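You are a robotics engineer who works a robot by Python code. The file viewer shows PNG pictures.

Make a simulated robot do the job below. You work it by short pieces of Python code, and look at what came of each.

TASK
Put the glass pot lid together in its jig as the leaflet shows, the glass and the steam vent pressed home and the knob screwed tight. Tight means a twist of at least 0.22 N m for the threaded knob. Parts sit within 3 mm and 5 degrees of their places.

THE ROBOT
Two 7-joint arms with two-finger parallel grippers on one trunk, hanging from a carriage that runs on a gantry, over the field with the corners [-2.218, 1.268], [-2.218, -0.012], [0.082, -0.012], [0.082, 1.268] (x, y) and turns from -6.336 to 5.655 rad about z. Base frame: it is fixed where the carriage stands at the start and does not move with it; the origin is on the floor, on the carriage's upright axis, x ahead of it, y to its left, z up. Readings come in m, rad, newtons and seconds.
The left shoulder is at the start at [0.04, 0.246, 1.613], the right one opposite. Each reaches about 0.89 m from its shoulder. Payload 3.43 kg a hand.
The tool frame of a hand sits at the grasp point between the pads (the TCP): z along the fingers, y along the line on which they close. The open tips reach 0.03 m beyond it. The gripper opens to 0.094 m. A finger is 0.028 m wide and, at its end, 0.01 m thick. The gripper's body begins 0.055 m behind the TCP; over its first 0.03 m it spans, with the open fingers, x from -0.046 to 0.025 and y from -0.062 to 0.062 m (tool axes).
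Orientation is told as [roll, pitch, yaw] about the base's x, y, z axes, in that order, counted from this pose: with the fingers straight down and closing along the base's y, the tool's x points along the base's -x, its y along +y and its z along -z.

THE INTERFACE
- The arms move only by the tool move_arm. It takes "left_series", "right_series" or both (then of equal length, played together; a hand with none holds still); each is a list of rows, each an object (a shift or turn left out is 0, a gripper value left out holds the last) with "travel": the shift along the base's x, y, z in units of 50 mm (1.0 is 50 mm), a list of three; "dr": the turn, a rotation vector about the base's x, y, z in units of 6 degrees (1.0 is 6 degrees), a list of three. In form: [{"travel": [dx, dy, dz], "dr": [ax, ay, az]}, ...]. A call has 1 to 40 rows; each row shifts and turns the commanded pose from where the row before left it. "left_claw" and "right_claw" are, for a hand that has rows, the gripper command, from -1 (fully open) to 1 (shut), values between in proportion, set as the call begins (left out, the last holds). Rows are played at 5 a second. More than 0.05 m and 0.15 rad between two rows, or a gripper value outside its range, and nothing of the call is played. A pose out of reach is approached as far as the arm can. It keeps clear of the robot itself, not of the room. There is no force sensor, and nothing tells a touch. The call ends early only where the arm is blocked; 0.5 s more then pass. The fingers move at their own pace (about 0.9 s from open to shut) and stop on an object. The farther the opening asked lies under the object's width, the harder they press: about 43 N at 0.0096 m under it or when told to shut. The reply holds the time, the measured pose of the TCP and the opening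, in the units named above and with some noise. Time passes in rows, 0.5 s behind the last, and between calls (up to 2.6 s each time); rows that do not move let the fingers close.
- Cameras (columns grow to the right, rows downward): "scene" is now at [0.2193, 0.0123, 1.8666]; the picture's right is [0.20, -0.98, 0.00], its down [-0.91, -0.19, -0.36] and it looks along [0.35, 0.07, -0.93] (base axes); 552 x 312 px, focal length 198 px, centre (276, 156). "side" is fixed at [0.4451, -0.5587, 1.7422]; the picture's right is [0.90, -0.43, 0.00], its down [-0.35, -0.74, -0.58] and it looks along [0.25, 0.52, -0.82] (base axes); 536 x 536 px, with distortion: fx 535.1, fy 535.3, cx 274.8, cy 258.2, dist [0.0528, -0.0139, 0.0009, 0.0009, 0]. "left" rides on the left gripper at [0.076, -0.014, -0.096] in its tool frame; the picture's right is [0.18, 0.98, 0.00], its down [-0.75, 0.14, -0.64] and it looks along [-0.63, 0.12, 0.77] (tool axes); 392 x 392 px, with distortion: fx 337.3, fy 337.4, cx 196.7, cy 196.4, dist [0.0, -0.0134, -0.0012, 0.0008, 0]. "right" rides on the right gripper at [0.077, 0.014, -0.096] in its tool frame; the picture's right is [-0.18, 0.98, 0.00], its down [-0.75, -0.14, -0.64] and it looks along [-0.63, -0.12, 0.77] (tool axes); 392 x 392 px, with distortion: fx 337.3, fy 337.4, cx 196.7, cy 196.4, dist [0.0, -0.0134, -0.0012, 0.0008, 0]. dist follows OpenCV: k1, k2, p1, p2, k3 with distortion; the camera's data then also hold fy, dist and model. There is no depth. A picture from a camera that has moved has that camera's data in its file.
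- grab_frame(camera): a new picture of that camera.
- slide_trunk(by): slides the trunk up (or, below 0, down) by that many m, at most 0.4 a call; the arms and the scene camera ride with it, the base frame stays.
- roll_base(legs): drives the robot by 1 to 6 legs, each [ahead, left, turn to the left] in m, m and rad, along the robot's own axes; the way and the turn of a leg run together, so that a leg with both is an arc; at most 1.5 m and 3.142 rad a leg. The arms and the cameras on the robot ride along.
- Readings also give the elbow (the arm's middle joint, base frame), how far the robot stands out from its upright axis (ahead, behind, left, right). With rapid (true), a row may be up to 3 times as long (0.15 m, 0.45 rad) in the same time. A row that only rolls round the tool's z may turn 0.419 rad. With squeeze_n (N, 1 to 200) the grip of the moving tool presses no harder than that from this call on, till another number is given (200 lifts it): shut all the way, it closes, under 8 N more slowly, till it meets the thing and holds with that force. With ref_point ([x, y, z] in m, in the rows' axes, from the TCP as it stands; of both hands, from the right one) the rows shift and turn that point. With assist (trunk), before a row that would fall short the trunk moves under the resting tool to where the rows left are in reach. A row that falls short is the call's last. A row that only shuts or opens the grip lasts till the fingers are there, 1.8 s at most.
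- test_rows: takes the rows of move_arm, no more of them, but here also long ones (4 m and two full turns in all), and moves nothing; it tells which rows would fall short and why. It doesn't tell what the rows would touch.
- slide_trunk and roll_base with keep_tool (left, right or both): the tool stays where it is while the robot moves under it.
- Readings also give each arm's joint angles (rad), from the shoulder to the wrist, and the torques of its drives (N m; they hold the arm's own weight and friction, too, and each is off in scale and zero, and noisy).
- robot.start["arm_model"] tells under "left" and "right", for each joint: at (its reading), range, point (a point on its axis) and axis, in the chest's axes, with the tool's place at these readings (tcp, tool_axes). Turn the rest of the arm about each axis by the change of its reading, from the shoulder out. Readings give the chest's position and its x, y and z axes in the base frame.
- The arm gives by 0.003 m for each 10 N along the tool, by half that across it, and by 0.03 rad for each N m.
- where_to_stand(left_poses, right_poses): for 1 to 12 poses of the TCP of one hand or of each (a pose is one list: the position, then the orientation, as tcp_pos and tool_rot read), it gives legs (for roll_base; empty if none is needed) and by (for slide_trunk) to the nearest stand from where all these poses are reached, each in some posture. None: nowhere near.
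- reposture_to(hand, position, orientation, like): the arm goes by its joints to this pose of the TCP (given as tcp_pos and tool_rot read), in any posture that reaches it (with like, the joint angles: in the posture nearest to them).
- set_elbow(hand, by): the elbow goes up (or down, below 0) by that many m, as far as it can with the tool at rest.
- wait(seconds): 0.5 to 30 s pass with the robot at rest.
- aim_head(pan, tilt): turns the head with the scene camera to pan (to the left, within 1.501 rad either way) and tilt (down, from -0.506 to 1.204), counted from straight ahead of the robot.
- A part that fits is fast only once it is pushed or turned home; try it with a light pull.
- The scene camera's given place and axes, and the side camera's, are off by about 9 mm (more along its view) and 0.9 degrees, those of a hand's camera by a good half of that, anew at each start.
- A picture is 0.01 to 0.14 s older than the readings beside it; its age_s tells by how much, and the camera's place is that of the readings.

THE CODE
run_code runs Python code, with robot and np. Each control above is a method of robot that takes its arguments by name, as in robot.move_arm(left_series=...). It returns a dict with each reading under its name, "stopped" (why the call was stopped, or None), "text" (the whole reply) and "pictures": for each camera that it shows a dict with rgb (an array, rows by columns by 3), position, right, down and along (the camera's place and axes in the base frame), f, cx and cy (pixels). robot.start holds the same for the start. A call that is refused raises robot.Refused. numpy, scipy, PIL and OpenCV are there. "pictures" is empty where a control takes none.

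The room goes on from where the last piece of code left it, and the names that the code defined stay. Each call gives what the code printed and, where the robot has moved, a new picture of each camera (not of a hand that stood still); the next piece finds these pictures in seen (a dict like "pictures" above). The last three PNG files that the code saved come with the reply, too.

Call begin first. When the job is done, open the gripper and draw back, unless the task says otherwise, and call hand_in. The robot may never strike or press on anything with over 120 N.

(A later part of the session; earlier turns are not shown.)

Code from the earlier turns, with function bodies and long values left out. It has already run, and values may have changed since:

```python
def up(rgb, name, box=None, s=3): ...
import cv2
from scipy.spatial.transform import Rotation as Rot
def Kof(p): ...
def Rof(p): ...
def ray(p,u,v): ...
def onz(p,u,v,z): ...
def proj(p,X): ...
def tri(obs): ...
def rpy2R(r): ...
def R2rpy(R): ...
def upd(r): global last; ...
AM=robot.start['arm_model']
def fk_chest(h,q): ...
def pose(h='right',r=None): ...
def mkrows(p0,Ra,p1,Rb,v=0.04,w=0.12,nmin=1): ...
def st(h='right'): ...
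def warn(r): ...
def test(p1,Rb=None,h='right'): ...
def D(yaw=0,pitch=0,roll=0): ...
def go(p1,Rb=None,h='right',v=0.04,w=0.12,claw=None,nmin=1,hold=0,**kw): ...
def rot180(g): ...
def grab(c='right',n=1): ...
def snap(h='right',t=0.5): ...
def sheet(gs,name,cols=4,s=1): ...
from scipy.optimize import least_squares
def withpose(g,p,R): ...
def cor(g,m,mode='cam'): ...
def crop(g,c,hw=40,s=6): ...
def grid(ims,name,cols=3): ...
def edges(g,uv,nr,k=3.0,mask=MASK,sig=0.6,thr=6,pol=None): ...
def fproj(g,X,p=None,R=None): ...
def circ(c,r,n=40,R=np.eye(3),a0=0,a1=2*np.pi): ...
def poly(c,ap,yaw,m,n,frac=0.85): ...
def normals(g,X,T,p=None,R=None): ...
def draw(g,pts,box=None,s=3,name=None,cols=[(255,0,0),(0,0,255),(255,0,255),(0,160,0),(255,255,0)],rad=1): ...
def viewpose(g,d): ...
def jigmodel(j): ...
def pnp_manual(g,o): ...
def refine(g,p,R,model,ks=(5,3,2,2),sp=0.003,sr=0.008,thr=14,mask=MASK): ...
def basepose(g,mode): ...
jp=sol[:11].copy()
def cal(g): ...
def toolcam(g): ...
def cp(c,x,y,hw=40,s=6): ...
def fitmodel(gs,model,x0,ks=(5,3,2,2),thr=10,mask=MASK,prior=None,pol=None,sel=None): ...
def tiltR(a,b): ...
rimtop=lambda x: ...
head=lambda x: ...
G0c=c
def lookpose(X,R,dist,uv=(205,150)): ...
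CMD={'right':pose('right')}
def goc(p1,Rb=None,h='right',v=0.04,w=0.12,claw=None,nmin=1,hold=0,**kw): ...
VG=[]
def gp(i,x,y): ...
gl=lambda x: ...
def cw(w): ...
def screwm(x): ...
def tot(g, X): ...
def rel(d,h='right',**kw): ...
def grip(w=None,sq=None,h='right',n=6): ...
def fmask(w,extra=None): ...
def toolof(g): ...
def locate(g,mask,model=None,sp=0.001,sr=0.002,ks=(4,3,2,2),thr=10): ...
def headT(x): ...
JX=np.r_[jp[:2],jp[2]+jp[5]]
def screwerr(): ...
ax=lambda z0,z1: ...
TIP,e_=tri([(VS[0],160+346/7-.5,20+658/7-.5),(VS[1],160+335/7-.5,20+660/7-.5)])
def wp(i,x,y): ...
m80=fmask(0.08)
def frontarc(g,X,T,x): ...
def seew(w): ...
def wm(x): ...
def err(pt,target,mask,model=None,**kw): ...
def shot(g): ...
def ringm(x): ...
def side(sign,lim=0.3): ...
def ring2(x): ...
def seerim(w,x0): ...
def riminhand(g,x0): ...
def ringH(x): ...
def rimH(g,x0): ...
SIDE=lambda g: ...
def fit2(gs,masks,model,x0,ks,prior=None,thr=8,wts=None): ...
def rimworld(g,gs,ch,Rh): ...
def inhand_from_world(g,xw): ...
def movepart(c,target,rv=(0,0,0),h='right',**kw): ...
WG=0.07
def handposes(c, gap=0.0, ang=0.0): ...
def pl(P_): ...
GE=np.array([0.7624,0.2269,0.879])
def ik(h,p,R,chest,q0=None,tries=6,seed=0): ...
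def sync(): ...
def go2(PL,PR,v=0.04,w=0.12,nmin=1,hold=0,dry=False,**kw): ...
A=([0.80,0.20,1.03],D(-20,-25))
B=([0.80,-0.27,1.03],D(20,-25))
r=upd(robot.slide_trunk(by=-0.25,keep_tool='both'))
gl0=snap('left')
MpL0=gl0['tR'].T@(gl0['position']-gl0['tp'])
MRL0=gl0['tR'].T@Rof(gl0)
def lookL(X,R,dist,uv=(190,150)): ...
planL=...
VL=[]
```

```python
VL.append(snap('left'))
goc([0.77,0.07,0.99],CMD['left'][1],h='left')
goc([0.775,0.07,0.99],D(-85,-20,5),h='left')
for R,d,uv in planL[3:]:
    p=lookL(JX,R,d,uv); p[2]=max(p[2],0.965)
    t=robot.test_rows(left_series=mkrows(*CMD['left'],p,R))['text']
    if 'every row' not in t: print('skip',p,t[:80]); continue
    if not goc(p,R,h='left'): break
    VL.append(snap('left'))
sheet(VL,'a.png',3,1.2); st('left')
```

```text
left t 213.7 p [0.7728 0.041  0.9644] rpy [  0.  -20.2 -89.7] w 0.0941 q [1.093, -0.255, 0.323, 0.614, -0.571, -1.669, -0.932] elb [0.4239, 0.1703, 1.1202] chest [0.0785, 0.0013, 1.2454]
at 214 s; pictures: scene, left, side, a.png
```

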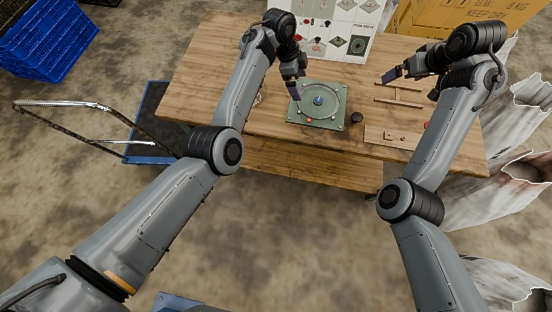

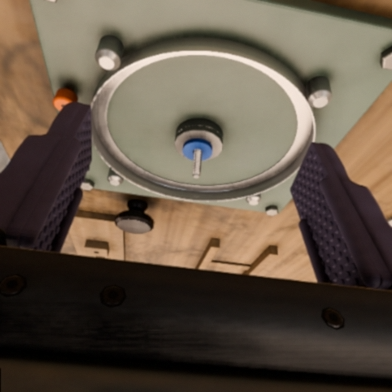

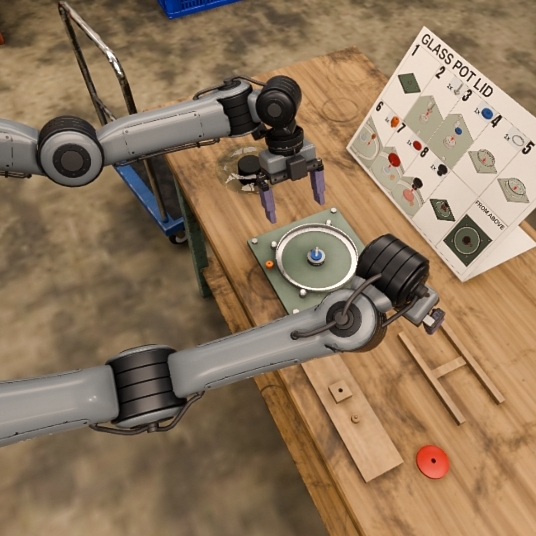

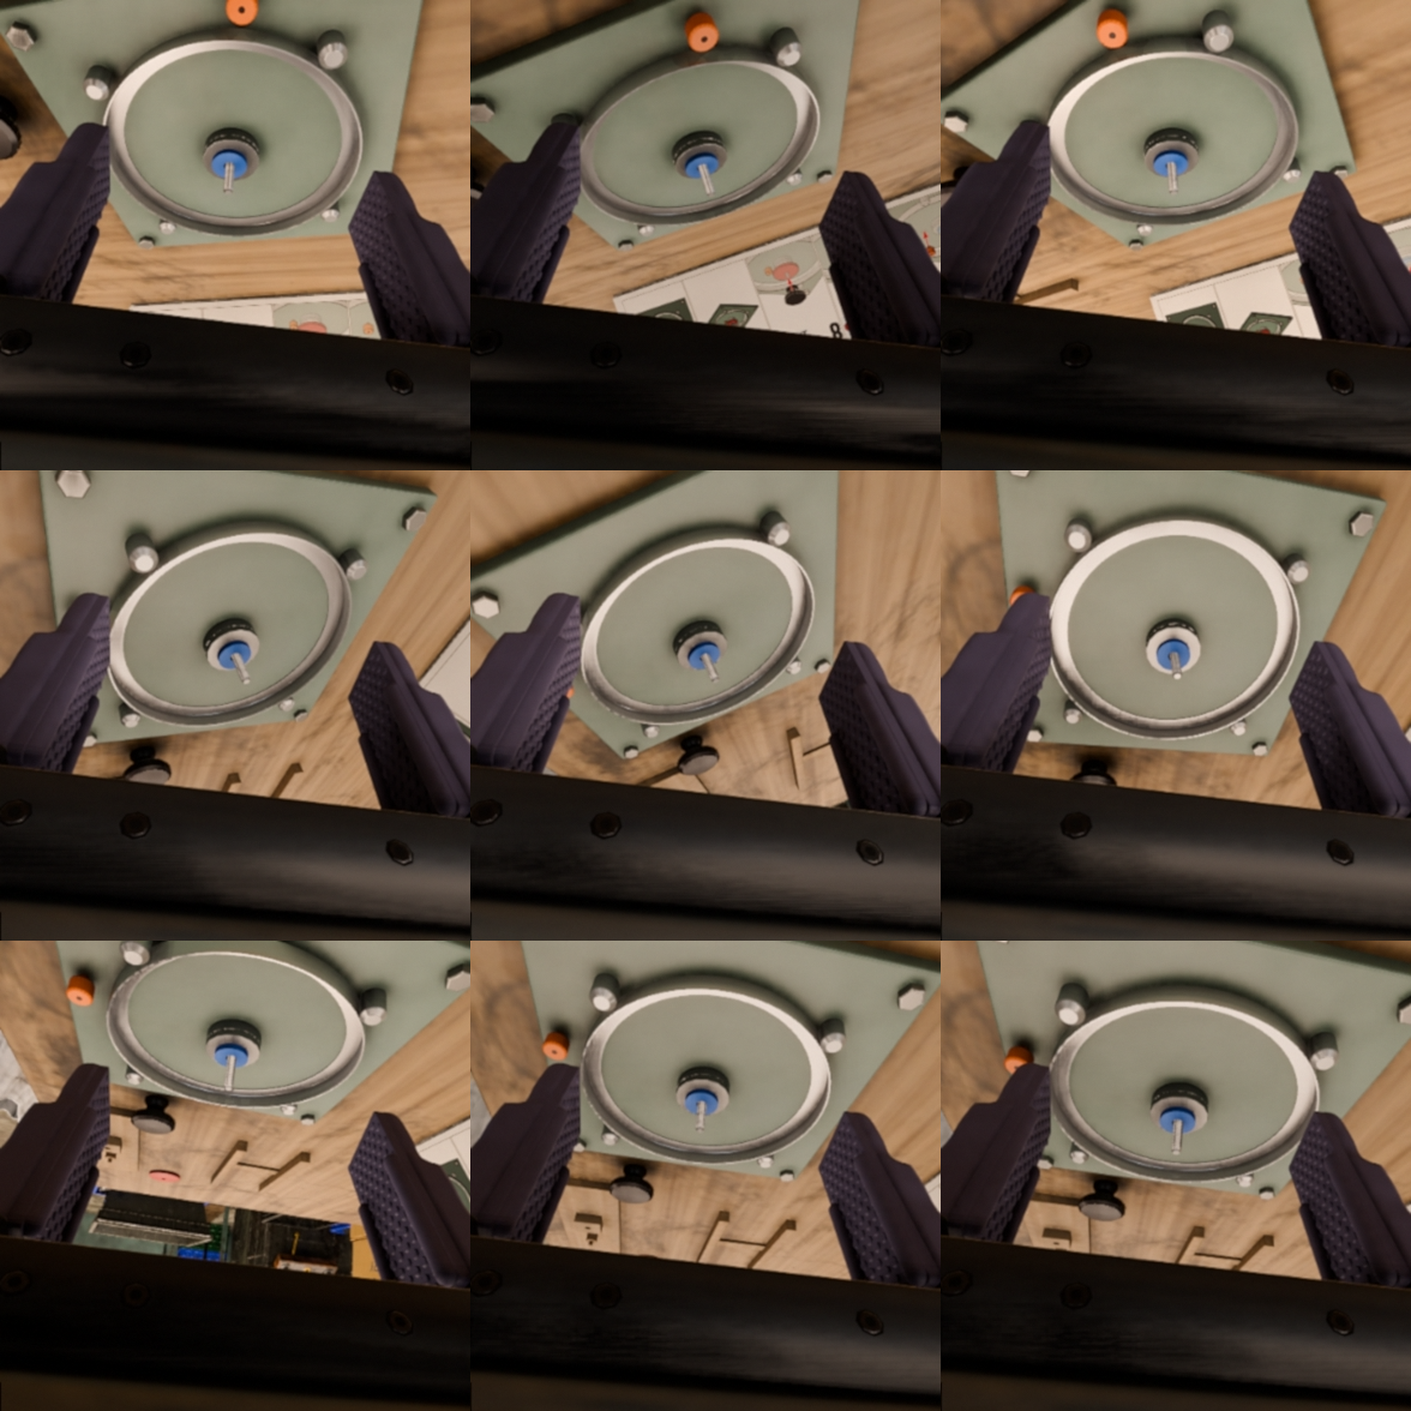

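```python
MpL0=np.mean([g['tR'].T@(g['position']-g['tp']) for g in VL],0); MRL0=Rot.from_matrix([g['tR'].T@Rof(g) for g in VL]).mean().as_matrix()
def baseL(g): return (np.array(g['position'])+g['tp']+g['tR']@MpL0)/2, Rot.from_matrix([Rof(g),g['tR']@MRL0]).mean().as_matrix()
def calL(g,m=None):
    m=MML if m is None else m; p,R=baseL(g); return withpose(g,p+R@m[:3],R@Rot.from_rotvec(m[3:]).as_matrix())
pin=lambda i: jp[:3]+[0.0888*np.cos(np.pi/4+i*np.pi/2),0.0888*np.sin(np.pi/4+i*np.pi/2),0.0148]
VT=np.array([0.6893,-0.0198,0.877])
man=[(0,TIP,228,189),(0,VT,241,10),(0,pin(2),96,89),(0,pin(1),332,57),(0,pin(0),330,217),(0,pin(3),166,229),(3,TIP,245,208.6),(3,pin(1),144,91.6),(3,pin(0),356,98.6),(3,pin(2),130,249.6),(3,pin(3),287,236.6),(6,TIP,230,146.2),(6,VT,79,57.2),(6,pin(1),134,16.2),(6,pin(0),373,75.2),(7,TIP,228.6,187.2),(7,VT,83.6,111.2),(7,pin(1),132.6,59.2),(7,pin(0),362.6,103.2)]
s=least_squares(lambda m:np.concatenate([fproj(calL(VL[i],m),X[None])[0]-[u/1.2-.5,v/1.2-.5] for i,X,u,v in man]),np.zeros(6),x_scale=.001); MML=s.x; print(MML,np.sqrt(np.mean(s.fun**2)))
MASKL=np.ones((392,392),np.uint8)
cv2.fillPoly(MASKL,[np.array([[0,165],[25,132],[50,128],[66,98],[94,100],[95,170],[85,200],[62,247],[310,277],[288,188],[311,138],[335,142],[352,178],[370,185],[391,215],[391,391],[0,391]])],0)
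RIMC=np.array([0.7831,-0.0418])
def scene_model():
    X,T=jigmodel(jp); a=circ([*RIMC,0.8632],0.0699,72); return np.vstack([X[:128],a[0]]),np.vstack([T[:128],a[1]])
for rep in range(2):
    ME=[]
    for g in VL:
        c=calL(g); pr,d,me,md=refine(g,c['position'],Rof(c),scene_model(),ks=(4,3,2,2),sp=0.001,sr=0.003,mask=MASKL,thr=8); ME.append(me)
    X,_=scene_model(); base=[baseL(g) for g in VL]
    def res(x):
        m=x[:6];Rm=Rot.from_rotvec(m[3:]).as_matrix();out=[]
        for g,d,(e,n,ok),(p,R) in zip(VL,x[6:].reshape(-1,6),ME,base):
            r_=((fproj(g,X[ok],p+R@m[:3]+d[:3],Rot.from_rotvec(d[3:]).as_matrix()@R@Rm)-e[ok])*n[ok]).sum(1)/0.4
            out+= [np.sign(r_)*np.sqrt(np.log1p(r_**2)),np.r_[d[:3]/0.0005,d[3:]/0.0015]]
        return np.concatenate(out)
    s=least_squares(res,np.r_[MML,np.zeros(6*len(VL))],x_scale=.001,max_nfev=40); MML=s.x[:6]; print(MML,s.cost); print(s.x[6:].reshape(-1,6)*1e3)
MpL=MpL0+MRL0@MML[:3]; MRL=MRL0@Rot.from_rotvec(MML[3:]).as_matrix(); tcL=withpose(VL[0],MpL,MRL); print(MpL)
pts=np.array([[x,y,z] for y in(-.0478,.0478) for z in (0.029,0.02,0.01,0) for x in (-.014,.014)])
c=calL(VL[7]); draw(c,[fproj(tcL,pts),fproj(c,X),fproj(c,circ(TIP,0.0025,10)[0])],(0,0,392,290),4,'a.png',rad=2)
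```

```text
[-0.0015  0.0022 -0.0075  0.0054  0.0019  0.0051] 0.9945652647355158
[-0.0012  0.0015 -0.0056  0.0072  0.0004  0.0037] 201.5329947790568
[[ 0.0223 -0.0234 -0.6109  0.3668  0.9229 -0.4515]
 [ 0.37    0.3124 -0.0727  0.3566 -0.741  -1.1223]
 [-0.0477 -0.7504 -0.2353 -1.4175 -1.5635 -1.1214]
 [ 0.1652 -0.4977 -0.5119 -0.2569  0.5977 -0.3444]
 [ 0.2    -0.2024 -0.103   1.2138  0.2566  1.0399]
 [ 0.1394  0.3788  0.5684 -0.6052 -0.4289  0.1452]
 [-0.4777  0.448   0.0799 -0.0978  0.358   0.2706]
 [ 0.2434  0.3011  0.5899  1.0641 -0.6162  0.8898]
 [ 0.1004  0.1655  0.3891  0.7359 -0.1413  0.4867]]
[-0.0012  0.0015 -0.0056  0.0072  0.0004  0.0037] 199.94773971128328
[[ 0.0245 -0.0214 -0.6134  0.3673  0.9208 -0.4706]
 [ 0.3751  0.315  -0.0713  0.3572 -0.7275 -1.138 ]
 [-0.0459 -0.7519 -0.2421 -1.4223 -1.5718 -1.1258]
 [ 0.1726 -0.5014 -0.4918 -0.1526  0.5542 -0.455 ]
 [ 0.202  -0.2052 -0.1012  1.2258  0.2458  1.0182]
 [ 0.1392  0.3811  0.5642 -0.6171 -0.4468  0.1129]
 [-0.477   0.4463  0.0798 -0.0947  0.348   0.2607]
 [ 0.2428  0.2975  0.5946  1.085  -0.6109  0.8919]
 [ 0.0776  0.1807  0.3809  0.6673 -0.0312  0.7136]]
[ 0.0794 -0.0162 -0.1012]
at 214 s; pictures: a.png
```

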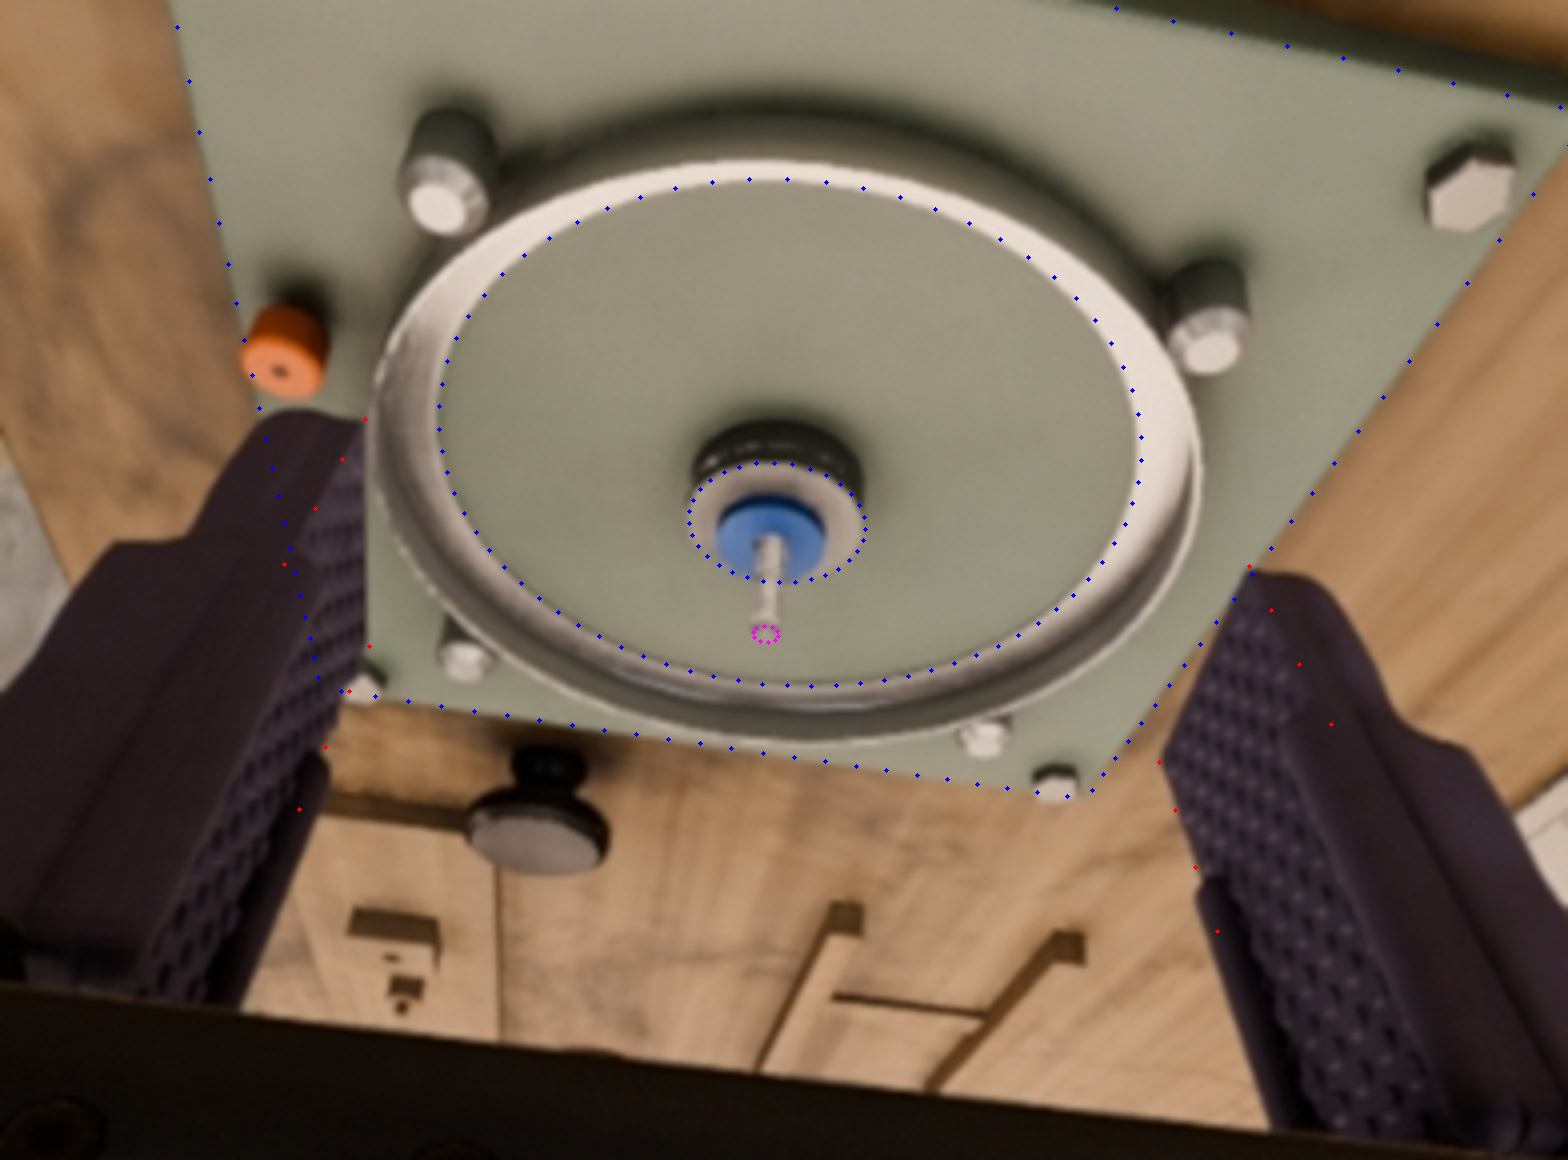

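```python
def fmaskL(w,extra=None):
    m=np.ones((392,392),np.uint8)
    cv2.fillPoly(m,[np.array([[0,240],[391,286],[391,391],[0,391]])],0)
    for sg in (1,-1):
        for (y0,y1,z0,z1) in [(-0.0005,0.012,0.012,0.031),(-0.001,0.021,-0.06,0.018)]:
            B=np.array([[x,sg*(w/2+y),z] for x in(-.015,.015) for y in (y0,y1) for z in (z0,z1)])
            cv2.fillConvexPoly(m,cv2.convexHull(fproj(tcL,B).astype(np.int32)),0)
    return cv2.erode(m,np.ones((7,7),np.uint8))
def toolofL(g):
    Rt=Rof(g)@MRL.T; return g['position']-Rt@MpL,Rt
def plate_model():
    X,T=jigmodel(jp); return X[:128],T[:128]
a=np.radians(197); u=np.array([np.cos(a),np.sin(a),0]); Rn=D(-73)
pn=np.array([0.7815,-0.0423,0.8732+0.024])+0.0792*u
test(pn+[0,0,0.04],Rn,'left'); test(pn,Rn,'left')
goc(pn+[0,0,0.05],Rn,h='left',claw=cw(0.014))
goc(pn+[0,0,0.012],Rn,h='left',v=0.01)
def seeL(w):
    g=locate(calL(snap('left')),fmaskL(w),plate_model(),thr=8); p,R=toolofL(g)
    x,md,M=fitmodel([g],lambda x:circ([x[0],x[1],0.8632],0.0699,120),RIMC,ks=(4,3,2),mask=fmaskL(w),thr=8)
    print('tool-target',((p-pn)*1e3).round(2),'d',g['d'],'rim',x,round(md,2)); return g,p,x
g,p,x=seeL(0.014)
draw(g,[fproj(g,plate_model()[0]),fproj(g,circ([*x,0.8632],0.0699,120)[0])],(0,0,392,290),3.5,'a.png')
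```

```text
every row is in reach
every row is in reach
tool-target [ 0.01 -1.68 12.52] d [-0.      0.0006 -0.0004  0.0005  0.0006 -0.0006] rim [ 0.7832 -0.0419] 0.06
at 217 s; pictures: scene, left, side, a.png
```

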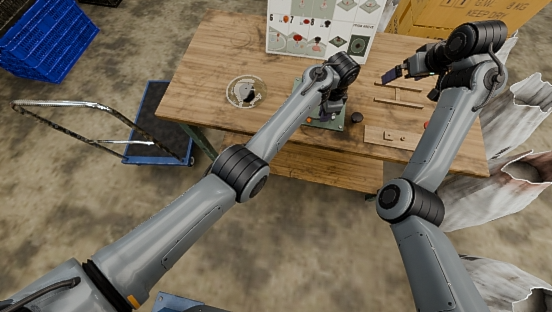

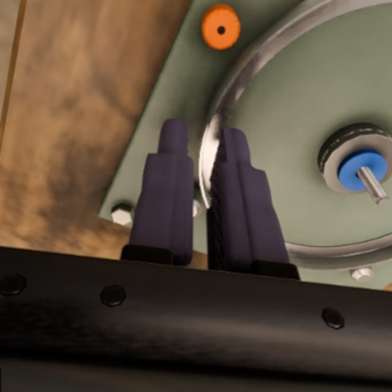

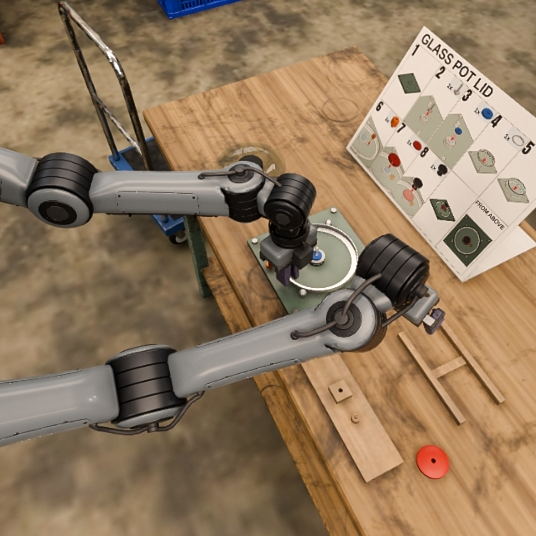

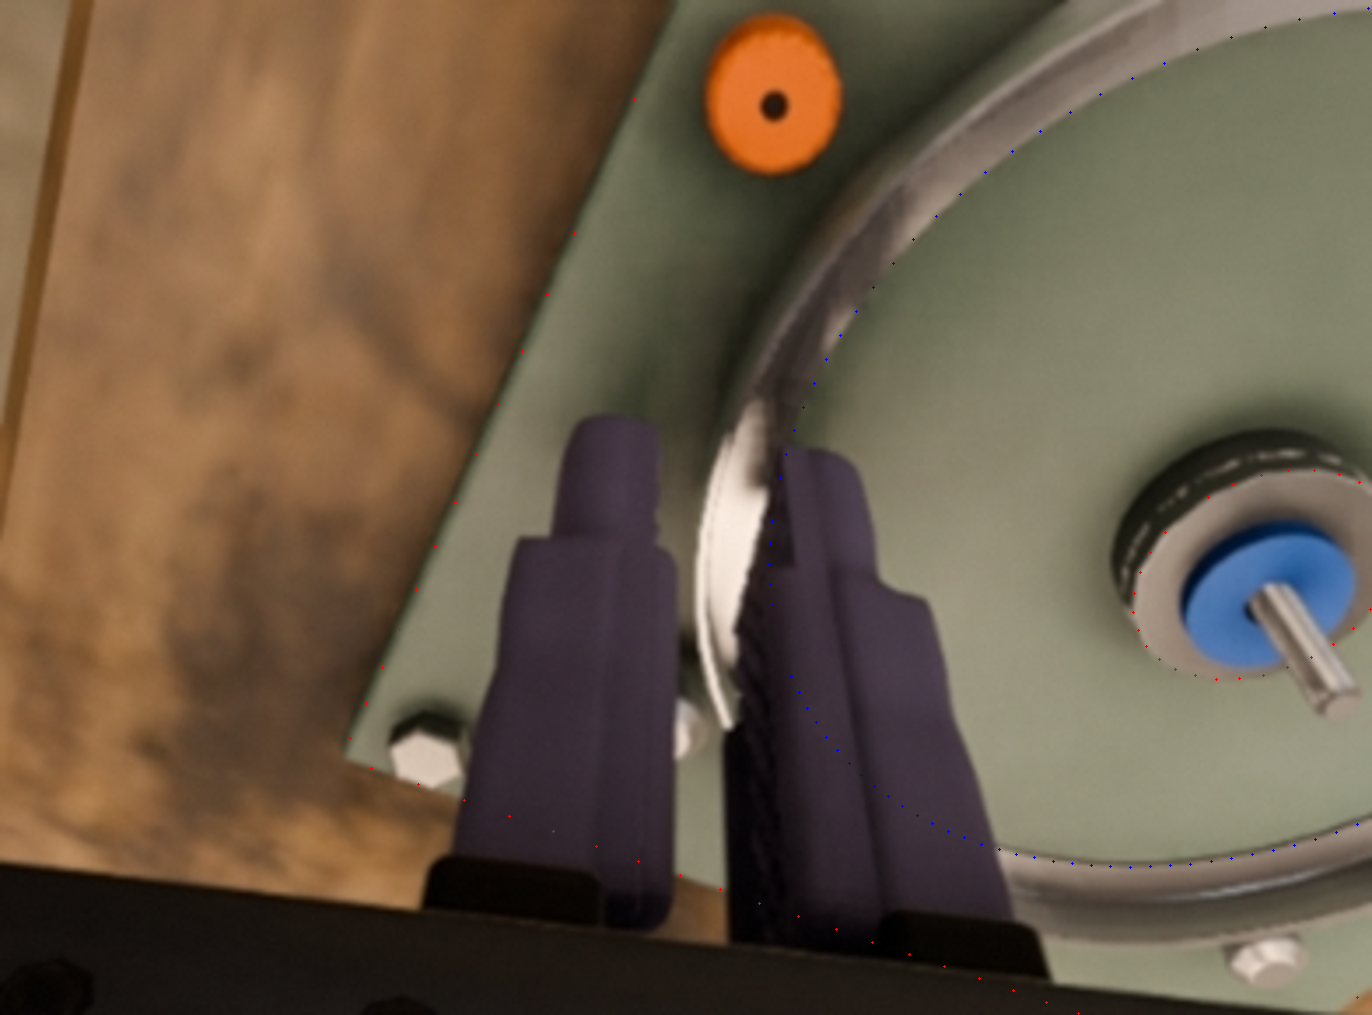

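```python
rel(pn-p,h='left',v=0.004); g,p,x=seeL(0.014)
if np.linalg.norm((p-pn)[:2])>0.0007:
    rel(0.8*(pn-p),h='left',v=0.002); g,p,x=seeL(0.014)
grip(None,10,h='left'); g,p,x=seeL(0.003)
for k in range(3):
    e=np.array([0.7815,-0.0423])-x
    if np.linalg.norm(e)<0.00045: break
    rel([*(0.8*e),0],h='left',v=0.001); g,p,x=seeL(0.003)
grip(0.014,h='left'); rel([0,0,0.02],h='left',v=0.005); g,p,x=seeL(0.014); RIMC=x
draw(g,[fproj(g,plate_model()[0]),fproj(g,circ([*x,0.8632],0.0699,120)[0]),fproj(g,circ(TIP,0.0025,10)[0])],(0,0,392,290),3.5,'a.png')
```

```text
tool-target [ 0.83  0.77 -0.35] d [-0.0006  0.0006 -0.0006  0.0008  0.0009 -0.0012] rim [ 0.7833 -0.0418] 0.12
tool-target [-0.13  0.59 -0.56] d [-0.0001  0.0002 -0.      0.0007  0.0004 -0.0017] rim [ 0.7834 -0.0417] 0.1
width 0.0023
tool-target [-0.19  0.66 -0.26] d [-0.0001  0.0005  0.0002  0.0004  0.0006 -0.0031] rim [ 0.7813 -0.0417] 0.14
tool-target [-0.17  0.64 -0.39] d [-0.      0.0002  0.0003  0.0029  0.0008 -0.0033] rim [ 0.7814 -0.0417] 0.21
tool-target [ 0.01 -0.32  0.62] d [ 0.      0.0005  0.0005  0.0007  0.0007 -0.0026] rim [ 0.7817 -0.0427] 0.1
width 0.0142
tool-target [ 0.33 -1.57 20.07] d [ 0.0003  0.0004  0.0003 -0.      0.0005 -0.0023] rim [ 0.7814 -0.0428] 0.14
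at 227 s; pictures: scene, left, side, a.png
```

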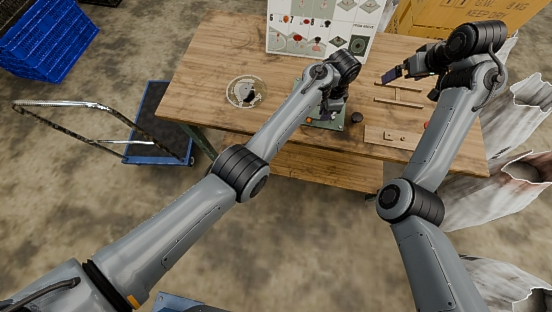

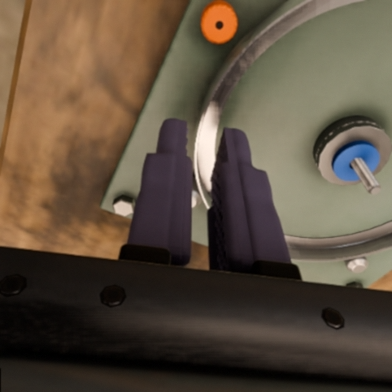

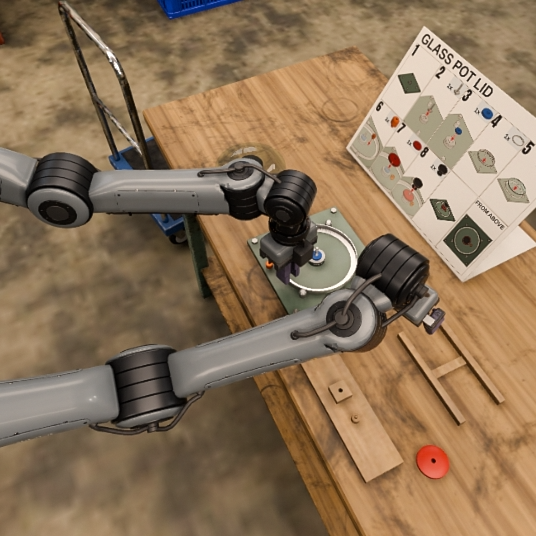

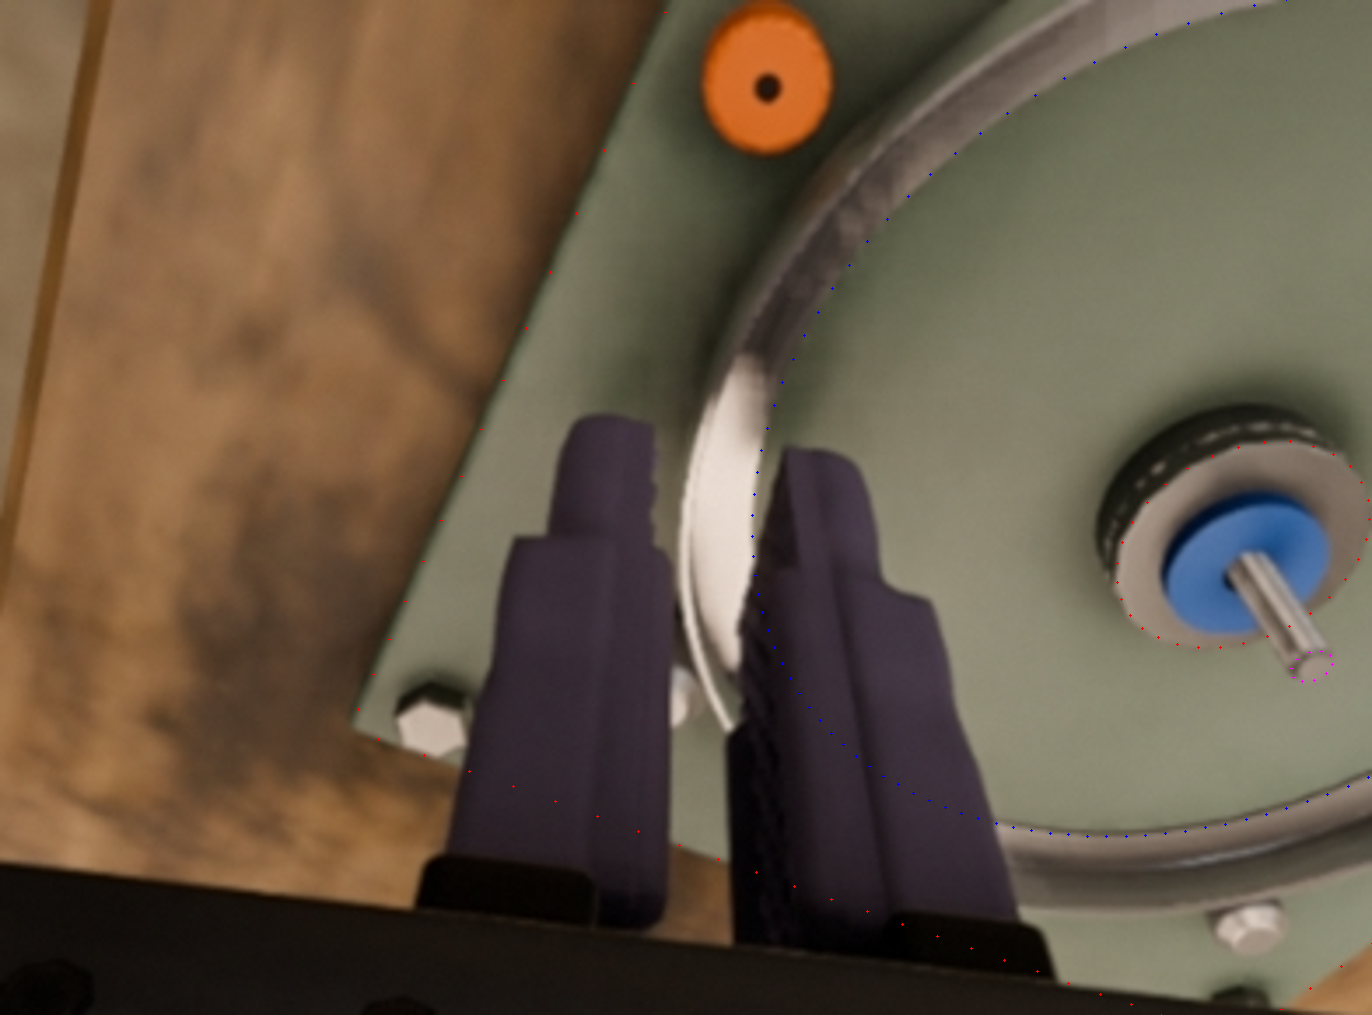

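```python
for g,hc,vc in [(VG[0],gp(0,376,353)[1:],gp(0,287,441)[1:]),(VG[1],gp(1,369,343)[1:],gp(1,224,341)[1:]),(G0c,(100+505/6-.5,65+566/6-.5),(100+320/6-.5,65+458/6-.5))]:
    c0=onz(g,*hc,0.896)
    print([ (round(np.hypot(*(onz(g,*vc,z)-c0)[:2]),4),round(np.degrees(np.arctan2(*(onz(g,*vc,z)-c0)[1::-1])),1)) for z in (0.896,0.894,0.892,0.890)])
rel([0,0,0.05],h='left',v=0.02)
hp=handposes([0.775,-0.02,0.97],gap=0.02)
go2(*hp,dry=True)
if go2(*hp,left_claw=cw(WG),right_claw=cw(WG)):
    st('left');st('right')
```

```text
[(np.float64(0.0371), np.float64(-90.2)), (np.float64(0.0384), np.float64(-88.9)), (np.float64(0.0397), np.float64(-87.6)), (np.float64(0.0411), np.float64(-86.5))]
[(np.float64(0.0369), np.float64(-91.2)), (np.float64(0.0372), np.float64(-89.2)), (np.float64(0.0376), np.float64(-87.3)), (np.float64(0.038), np.float64(-85.4))]
[(np.float64(0.0371), np.float64(-91.1)), (np.float64(0.0367), np.float64(-89.3)), (np.float64(0.0363), np.float64(-87.5)), (np.float64(0.036), np.float64(-85.7))]
every row is in reach
left t 232.0 p [0.7748 0.0922 0.9883] rpy [  0.1 -20.1 -90. ] w 0.0705 q [1.306, -0.07, 0.3, 0.25, -1.054, -1.52, -0.529] elb [0.4543, 0.2296, 1.1856] chest [0.0789, 0.0004, 1.2448]
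right t 232.0 p [ 0.7749 -0.1334  0.9883] rpy [  0.  -20.1  89.8] w 0.0699 q [1.154, -0.143, 0.517, 0.59, -0.895, -1.798, -0.777] elb [0.4365, -0.2106, 1.1289] chest [0.0789, 0.0004, 1.2448]
at 232 s; pictures: scene, right, left, side
```

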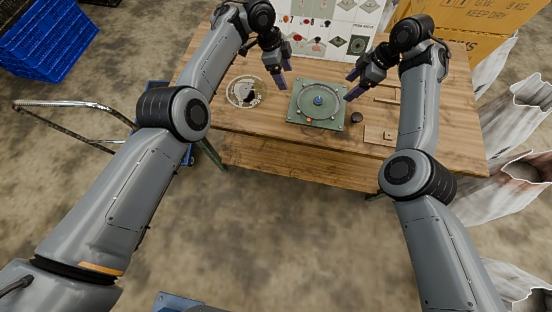

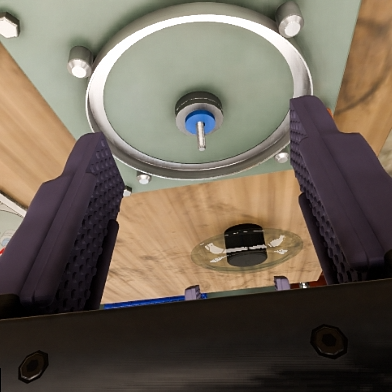

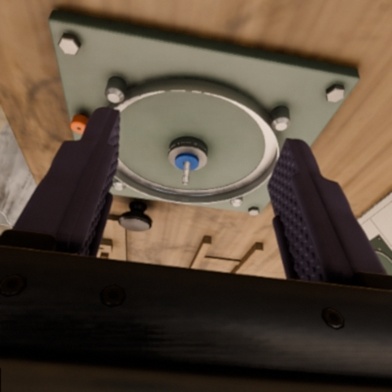

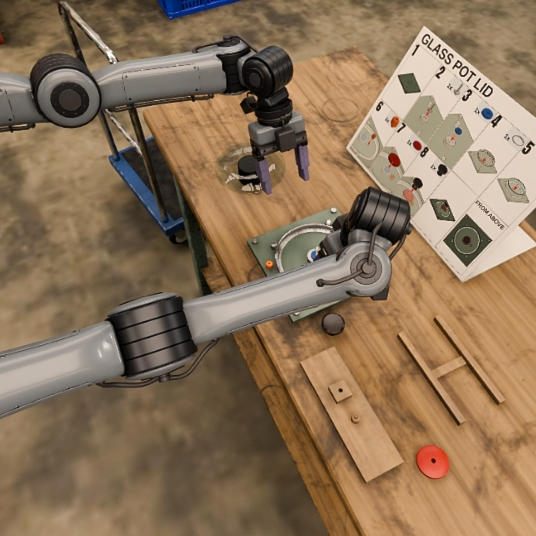

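```python
def ik5(h,p,R,chest,q5,q0):
    cx,cy,cz,hd=chest; Q=Rot.from_euler('z',hd).as_matrix(); pc=Q.T@(np.array(p)-[cx,cy,cz]); Rc=Q.T@R
    lo,hi=np.array(AM[h]['range']).T
    def f(q):
        a,B,_=fk_chest(h,q); return np.r_[(a-pc),0.2*Rot.from_matrix(B@Rc.T).as_rotvec(),0.01*(q[4]-q5)]
    s=least_squares(f,np.clip(q0,lo+.01,hi-.01),bounds=(lo,hi)); return np.linalg.norm(s.fun[:6]),s.x
for chest in [(0.08,-0.008,1.245,0),(0.08,-0.008,1.2,-0.04),(0.08,-0.008,1.28,-0.04)]:
  print(chest)
  for z in (0.878,0.915):
    hp_=handposes([*JX[:2],z])
    for h,P_ in zip(('left','right'),hp_):
        for q5 in (-0.6,-0.3,0.0):
            e,q=ik5(h,*P_,chest,q5,[1.05,-0.2,0.35,0.63,q5,-1.66,-1.5-q5]); print(z,h,round(e,4),q.round(2))
```

```text
(0.08, -0.008, 1.245, 0)
0.878 left 0.0003 [ 1.22 -0.14  0.2   0.18 -0.52 -1.34 -1.  ]
0.878 left 0.0 [ 1.09 -0.21  0.26  0.44 -0.3  -1.49 -1.21]
0.878 left 0.0 [ 1.07 -0.25  0.26  0.5  -0.   -1.52 -1.48]
0.878 right 0.0 [ 1.09 -0.09  0.31  0.43 -0.6  -1.52 -1.04]
0.878 right 0.0 [ 1.02 -0.15  0.33  0.59 -0.3  -1.6  -1.32]
0.878 right 0.0 [ 1.01 -0.18  0.3   0.63 -0.   -1.61 -1.58]
0.915 left 0.0 [ 1.15 -0.18  0.28  0.42 -0.6  -1.53 -0.93]
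0.915 left 0.0 [ 1.07 -0.24  0.28  0.58 -0.3  -1.61 -1.2 ]
0.915 left 0.0 [ 1.06 -0.27  0.25  0.62 -0.   -1.63 -1.47]
0.915 right 0.0 [ 1.08 -0.13  0.38  0.58 -0.6  -1.66 -1.04]
0.915 right 0.0 [ 1.03 -0.18  0.35  0.69 -0.3  -1.7  -1.31]
0.915 right 0.0 [ 1.02 -0.2   0.29  0.72 -0.   -1.71 -1.56]
(0.08, -0.008, 1.2, -0.04)
0.878 left 0.0 [ 1.07 -0.19  0.34  0.62 -0.6  -1.65 -0.94]
0.878 left 0.0 [ 1.02 -0.23  0.31  0.72 -0.3  -1.69 -1.21]
0.878 left 0.0 [ 1.01 -0.25  0.25  0.75 -0.   -1.7  -1.46]
0.878 right 0.0 [ 1.16 -0.13  0.33  0.43 -0.6  -1.59 -1.02]
0.878 right 0.0 [ 1.09 -0.19  0.32  0.59 -0.3  -1.66 -1.3 ]
0.878 right 0.0 [ 1.07 -0.22  0.28  0.63 -0.   -1.68 -1.56]
0.915 left 0.0 [ 1.09 -0.22  0.39  0.69 -0.6  -1.75 -0.94]
0.915 left 0.0 [ 1.05 -0.25  0.33  0.78 -0.3  -1.77 -1.19]
0.915 left 0.0 [ 1.03 -0.26  0.25  0.8  -0.   -1.77 -1.44]
0.915 right 0.0 [ 1.16 -0.17  0.39  0.54 -0.6  -1.71 -1.02]
0.915 right 0.0 [ 1.11 -0.21  0.34  0.66 -0.3  -1.75 -1.28]
0.915 right 0.0 [ 1.09 -0.23  0.27  0.7  -0.   -1.76 -1.54]
(0.08, -0.008, 1.28, -0.04)
0.878 left 0.0003 [ 1.17 -0.1   0.18  0.18 -0.53 -1.28 -1.  ]
0.878 left 0.0 [ 1.04 -0.17  0.26  0.44 -0.3  -1.44 -1.23]
0.878 left 0.0 [ 1.02 -0.21  0.28  0.5  -0.   -1.47 -1.5 ]
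0.878 right 0.0026 [ 1.18 -0.12  0.27  0.18 -0.26 -1.34 -1.36]
0.878 right 0.0017 [ 1.18 -0.13  0.29  0.18 -0.16 -1.35 -1.45]
0.878 right 0.001 [ 1.19 -0.15  0.32  0.18  0.   -1.35 -1.6 ]
0.915 left 0.0 [ 1.07 -0.14  0.27  0.47 -0.6  -1.5  -0.94]
0.915 left 0.0 [ 1.01 -0.2   0.29  0.61 -0.3  -1.57 -1.22]
0.915 left 0.0 [ 1.   -0.24  0.26  0.65 -0.   -1.59 -1.48]
0.915 right 0.0003 [ 1.22 -0.09  0.24  0.18 -0.51 -1.38 -1.11]
0.915 right 0.0 [ 1.1  -0.15  0.3   0.43 -0.3  -1.52 -1.31]
0.915 right 0.0 [ 1.08 -0.2   0.29  0.49  0.   -1.55 -1.58]
at 232 s; pictures: none, as the robot has not moved
```

```python
r=upd(robot.set_elbow(hand='left',by=-0.07)); warn(r); st('left')
r=upd(robot.set_elbow(hand='right',by=-0.02)); warn(r); st('right')
r=upd(robot.roll_base(legs=[[-0.012,0.247,0]])); warn(r); sync(); st('left'); st('right'); print(r['robot x, y, heading'])
```

```text
left t 233.3 p [0.7743 0.092  0.9881] rpy [ -0.1 -20.2 -90. ] w 0.0705 q [1.089, -0.23, 0.417, 0.721, -0.579, -1.796, -1.004] elb [0.4284, 0.1774, 1.1168] chest [0.0788, 0.0004, 1.245]
right t 234.0 p [ 0.7747 -0.1331  0.9885] rpy [  0.  -20.2  89.8] w 0.0699 q [1.101, -0.185, 0.494, 0.714, -0.695, -1.834, -0.963] elb [0.4308, -0.1986, 1.1163] chest [0.0787, 0.0008, 1.2448]
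left t 236.2 p [0.766  0.3465 0.9881] rpy [  0.1 -20.  -90.1] w 0.0705 q [1.089, -0.23, 0.417, 0.721, -0.583, -1.796, -1.0] elb [0.4189, 0.4314, 1.115] chest [0.0671, 0.2541, 1.2456]
right t 236.2 p [0.7638 0.1189 0.9898] rpy [ -0.1 -20.1  89.8] w 0.0699 q [1.101, -0.185, 0.492, 0.712, -0.698, -1.833, -0.962] elb [0.418, 0.0534, 1.1173] chest [0.0671, 0.2541, 1.2456]
[0.0685, 0.2528, -0.006]
at 236 s; pictures: scene, right, left, side
```

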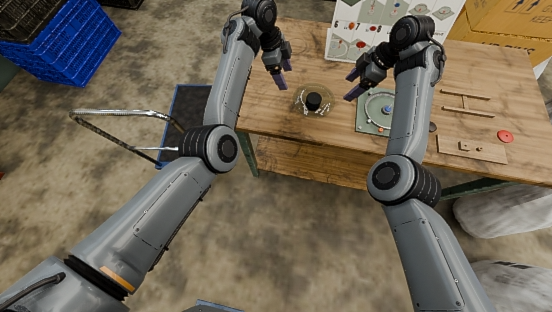

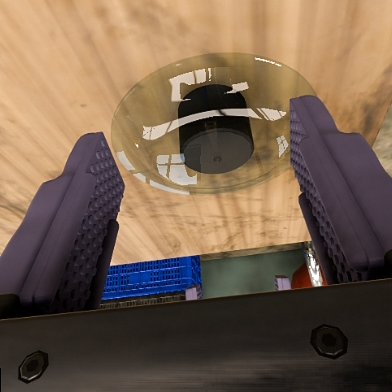

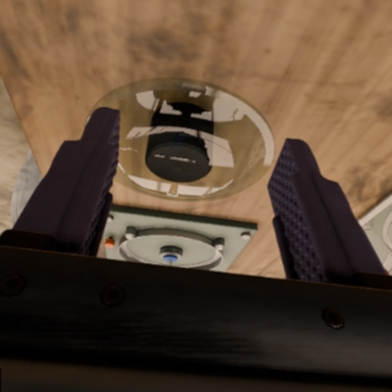

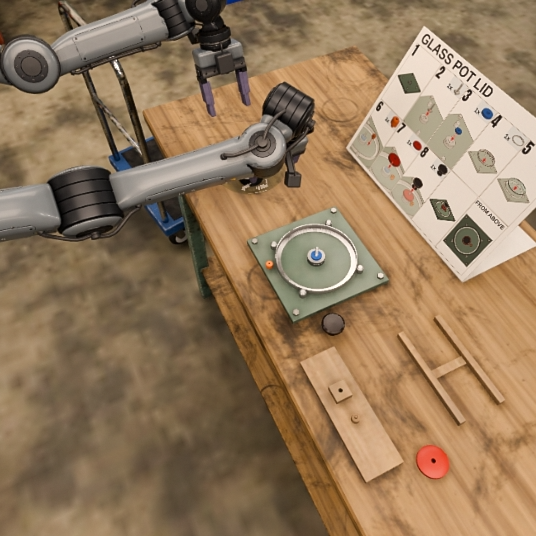

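```python
r=upd(robot.slide_trunk(by=-0.05)); warn(r); sync()
go2(*handposes(GE+[0,0,0.035],gap=0.012),v=0.01)
def snap2(t=0.5):
    upd(robot.wait(seconds=t)); out=[]
    for h in ('left','right'):
        g=grab(h); g['tp'],g['tR']=pose(h); out.append(g)
    return calL(out[0]),cal(out[1])
mL=fmaskL(WG); mR=fmask(WG)
def glassm(c,R=np.eye(3)):
    # outline: lower corner on the near side is the silhouette, upper corner on the far side
    return circ(np.array(c)+R[:,2]*0.002,0.079,120,R)
gL,gR=snap2(); st('left'); st('right')
grid([draw(g,[fproj(g,circ(GE,0.0788,120)[0]),fproj(g,circ(GE+[0,0,0.004],0.0788,120)[0]),fproj(g,circ([0.7623,0.227,0.8937],0.026)[0]),fproj(g,circ([0.7623,0.227,0.851],0.028)[0])],(60,30,340,290),3.2) for g in (gL,gR)],'a.png',2)
```

```text
left t 239.0 p [0.7597 0.3324 0.9331] rpy [  0.1 -20.1 -90.2] w 0.0705 q [1.068, -0.248, 0.394, 0.733, -0.567, -1.78, -0.998] elb [0.415, 0.426, 1.0609] chest [0.0682, 0.2535, 1.1959]
right t 239.0 p [0.7628 0.1226 0.9337] rpy [ -0.1 -20.   89.8] w 0.0699 q [1.089, -0.187, 0.482, 0.714, -0.691, -1.82, -0.965] elb [0.414, 0.0548, 1.0659] chest [0.0682, 0.2535, 1.1959]
at 239 s; pictures: scene, right, left, side, a.png
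```

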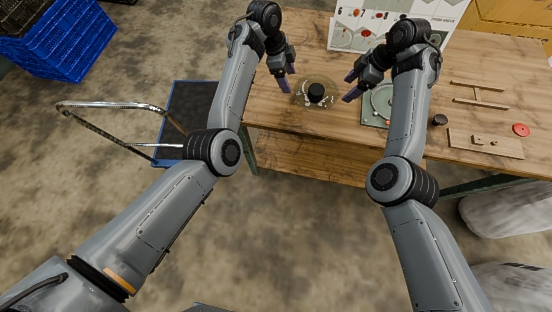

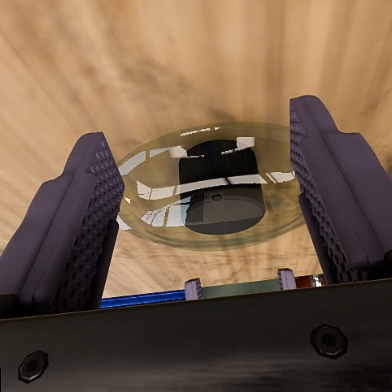

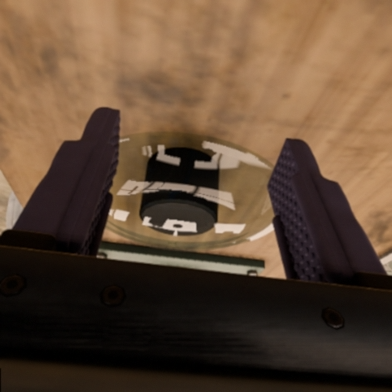

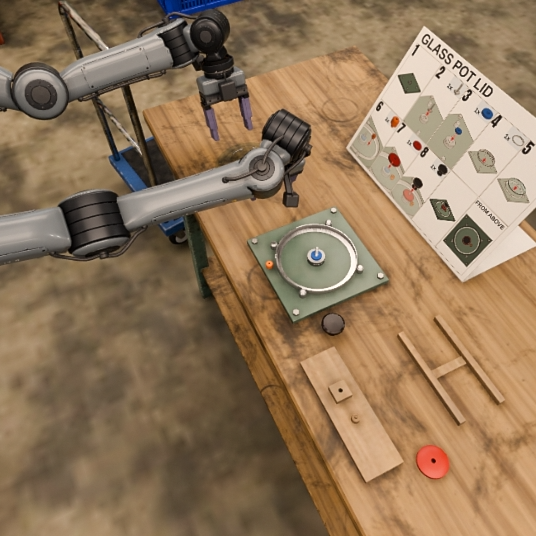

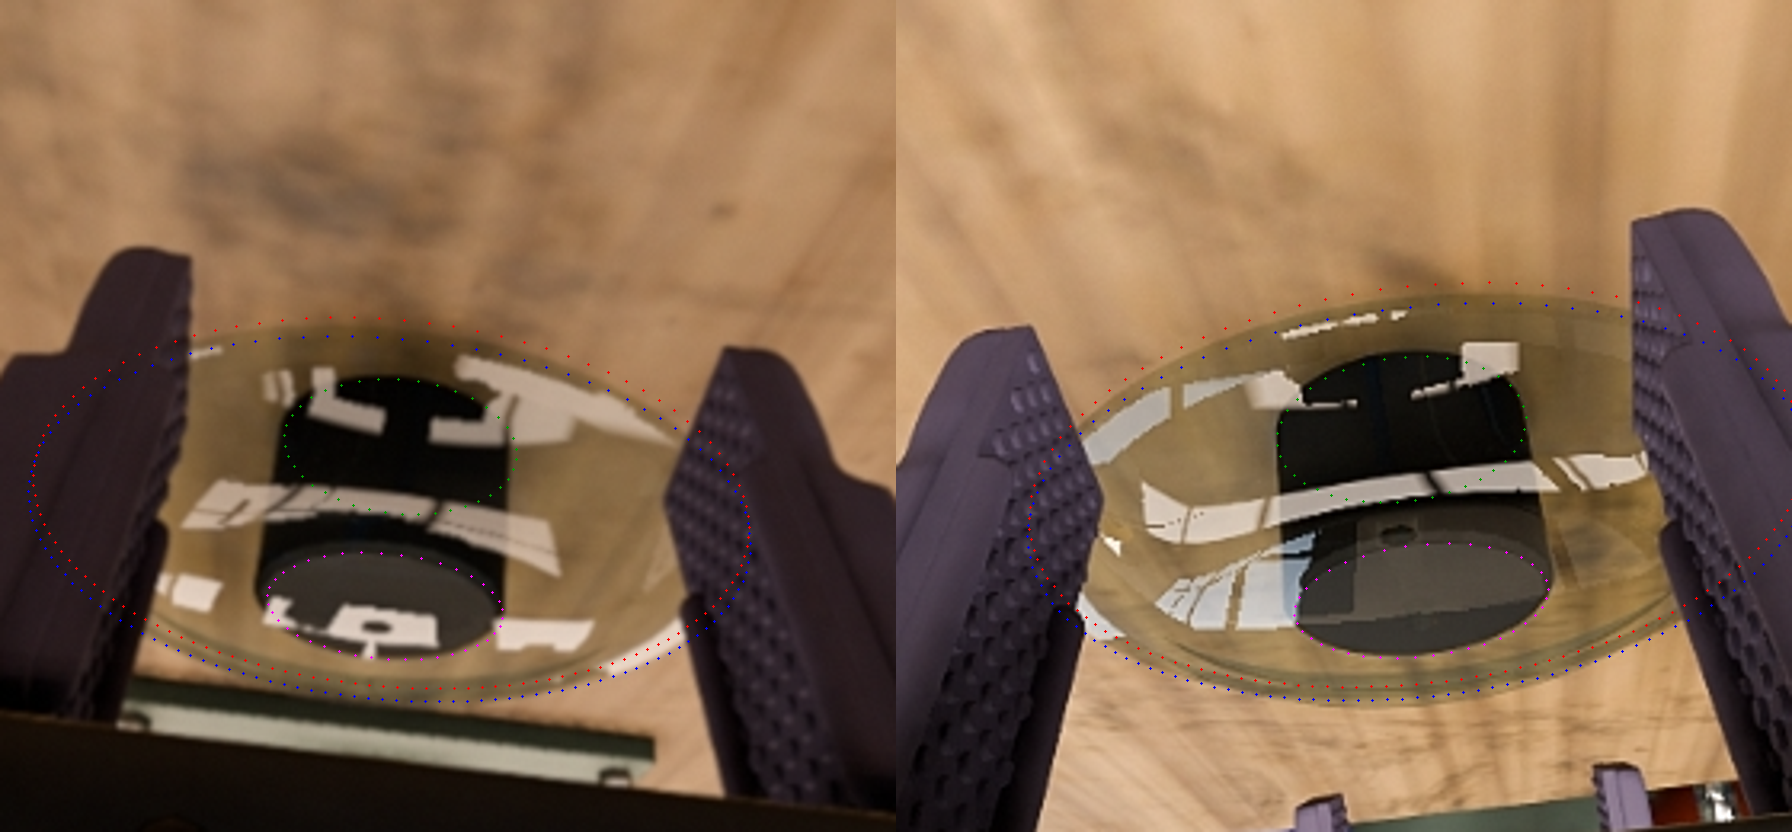

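```python
def arcs(g,c,r,t,R=np.eye(3),n=120,far=True):
    X,T=circ(c,r,n,R); d=np.array(g['position'])-c; d=d-R[:,2]*(d@R[:,2]); L_=np.linalg.norm(d); cs=((X-c)@d)/L_/r
    return cs-r/L_   # >0: near side
def fitglass(gs,ms,x0,free,ks=(4,3,2,2),far=True,pp=0.0005):
    # x: cx,cy,zlow,r,t,tiltx,tilty ; per view shift
    x=np.array(x0,float); x0=x.copy(); dv=np.zeros((len(gs),3)); sel=[]
    for g,fr in zip(gs,far if isinstance(far,list) else [far]*len(gs)):
        s=arcs(g,x[:3],x[3],x[4],tiltR(x[5],x[6])); sel.append((s>0.05,(s<-0.05)&fr))
    def mod(x,i):
        R=tiltR(x[5],x[6]); X,T=circ(x[:3],x[3],120,R); a,b=sel[i]; return np.vstack([X[a],X[b]+R[:,2]*x[4]]),np.vstack([T[a],T[b]])
    for k in ks:
        M=[]
        for i,(g,m) in enumerate(zip(gs,ms)):
            X,T=mod(x,i); a,n=normals(g,X+dv[i],T); e,ok=edges(g,a,n,k,thr=4,mask=m); M.append((e,n,ok,np.array(g['position']),Rof(g)))
        def f(y):
            o=[((fproj(g,mod(y[:7],i)[0][ok]+y[7+3*i:10+3*i],p,R)-e[ok])*n[ok]).sum(1)/0.4 for i,(g,(e,n,ok,p,R)) in enumerate(zip(gs,M))]
            o=[np.sign(r_)*np.sqrt(np.log1p(r_**2)) for r_ in o]
            return np.concatenate(o+[(y[:7]-x0)/np.array(free),y[7:]/pp])
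        s=least_squares(f,np.r_[x,dv.ravel()],x_scale=.001,max_nfev=40); x=s.x[:7]; dv=s.x[7:].reshape(-1,3)
    return x,dv,[fproj(g,mod(x,i)[0]+dv[i]) for i,g in enumerate(gs)]
GS=VG+[G0c,gL,gR]
xg,dv,PP=fitglass(GS,[m80]*5+[mL,mR],[0.7624,0.2269,0.8805,0.0786,0.0035,0,0],[.01,.01,.01,.01,.01,.02,.02],far=[True,True,False,False,True,False,False])
print(xg); print(dv*1e3)
grid([draw(g,[p_],(60,20,340,260),2.8) for g,p_ in [(GS[i],PP[i]) for i in (0,3,5,6)]],'a.png',2)
```

```text
[0.7613 0.2277 0.8797 0.0777 0.0042 0.0017 0.0049]
[[-0.2604  0.72    0.3281]
 [-0.1305 -1.3199  0.4885]
 [ 0.2468 -0.5873 -0.2549]
 [ 1.0483 -0.111   0.2517]
 [-1.4049  2.1013 -1.166 ]
 [-0.4195 -0.3918  0.4429]
 [ 0.9167 -0.4101 -0.0924]]
at 239 s; pictures: a.png
```

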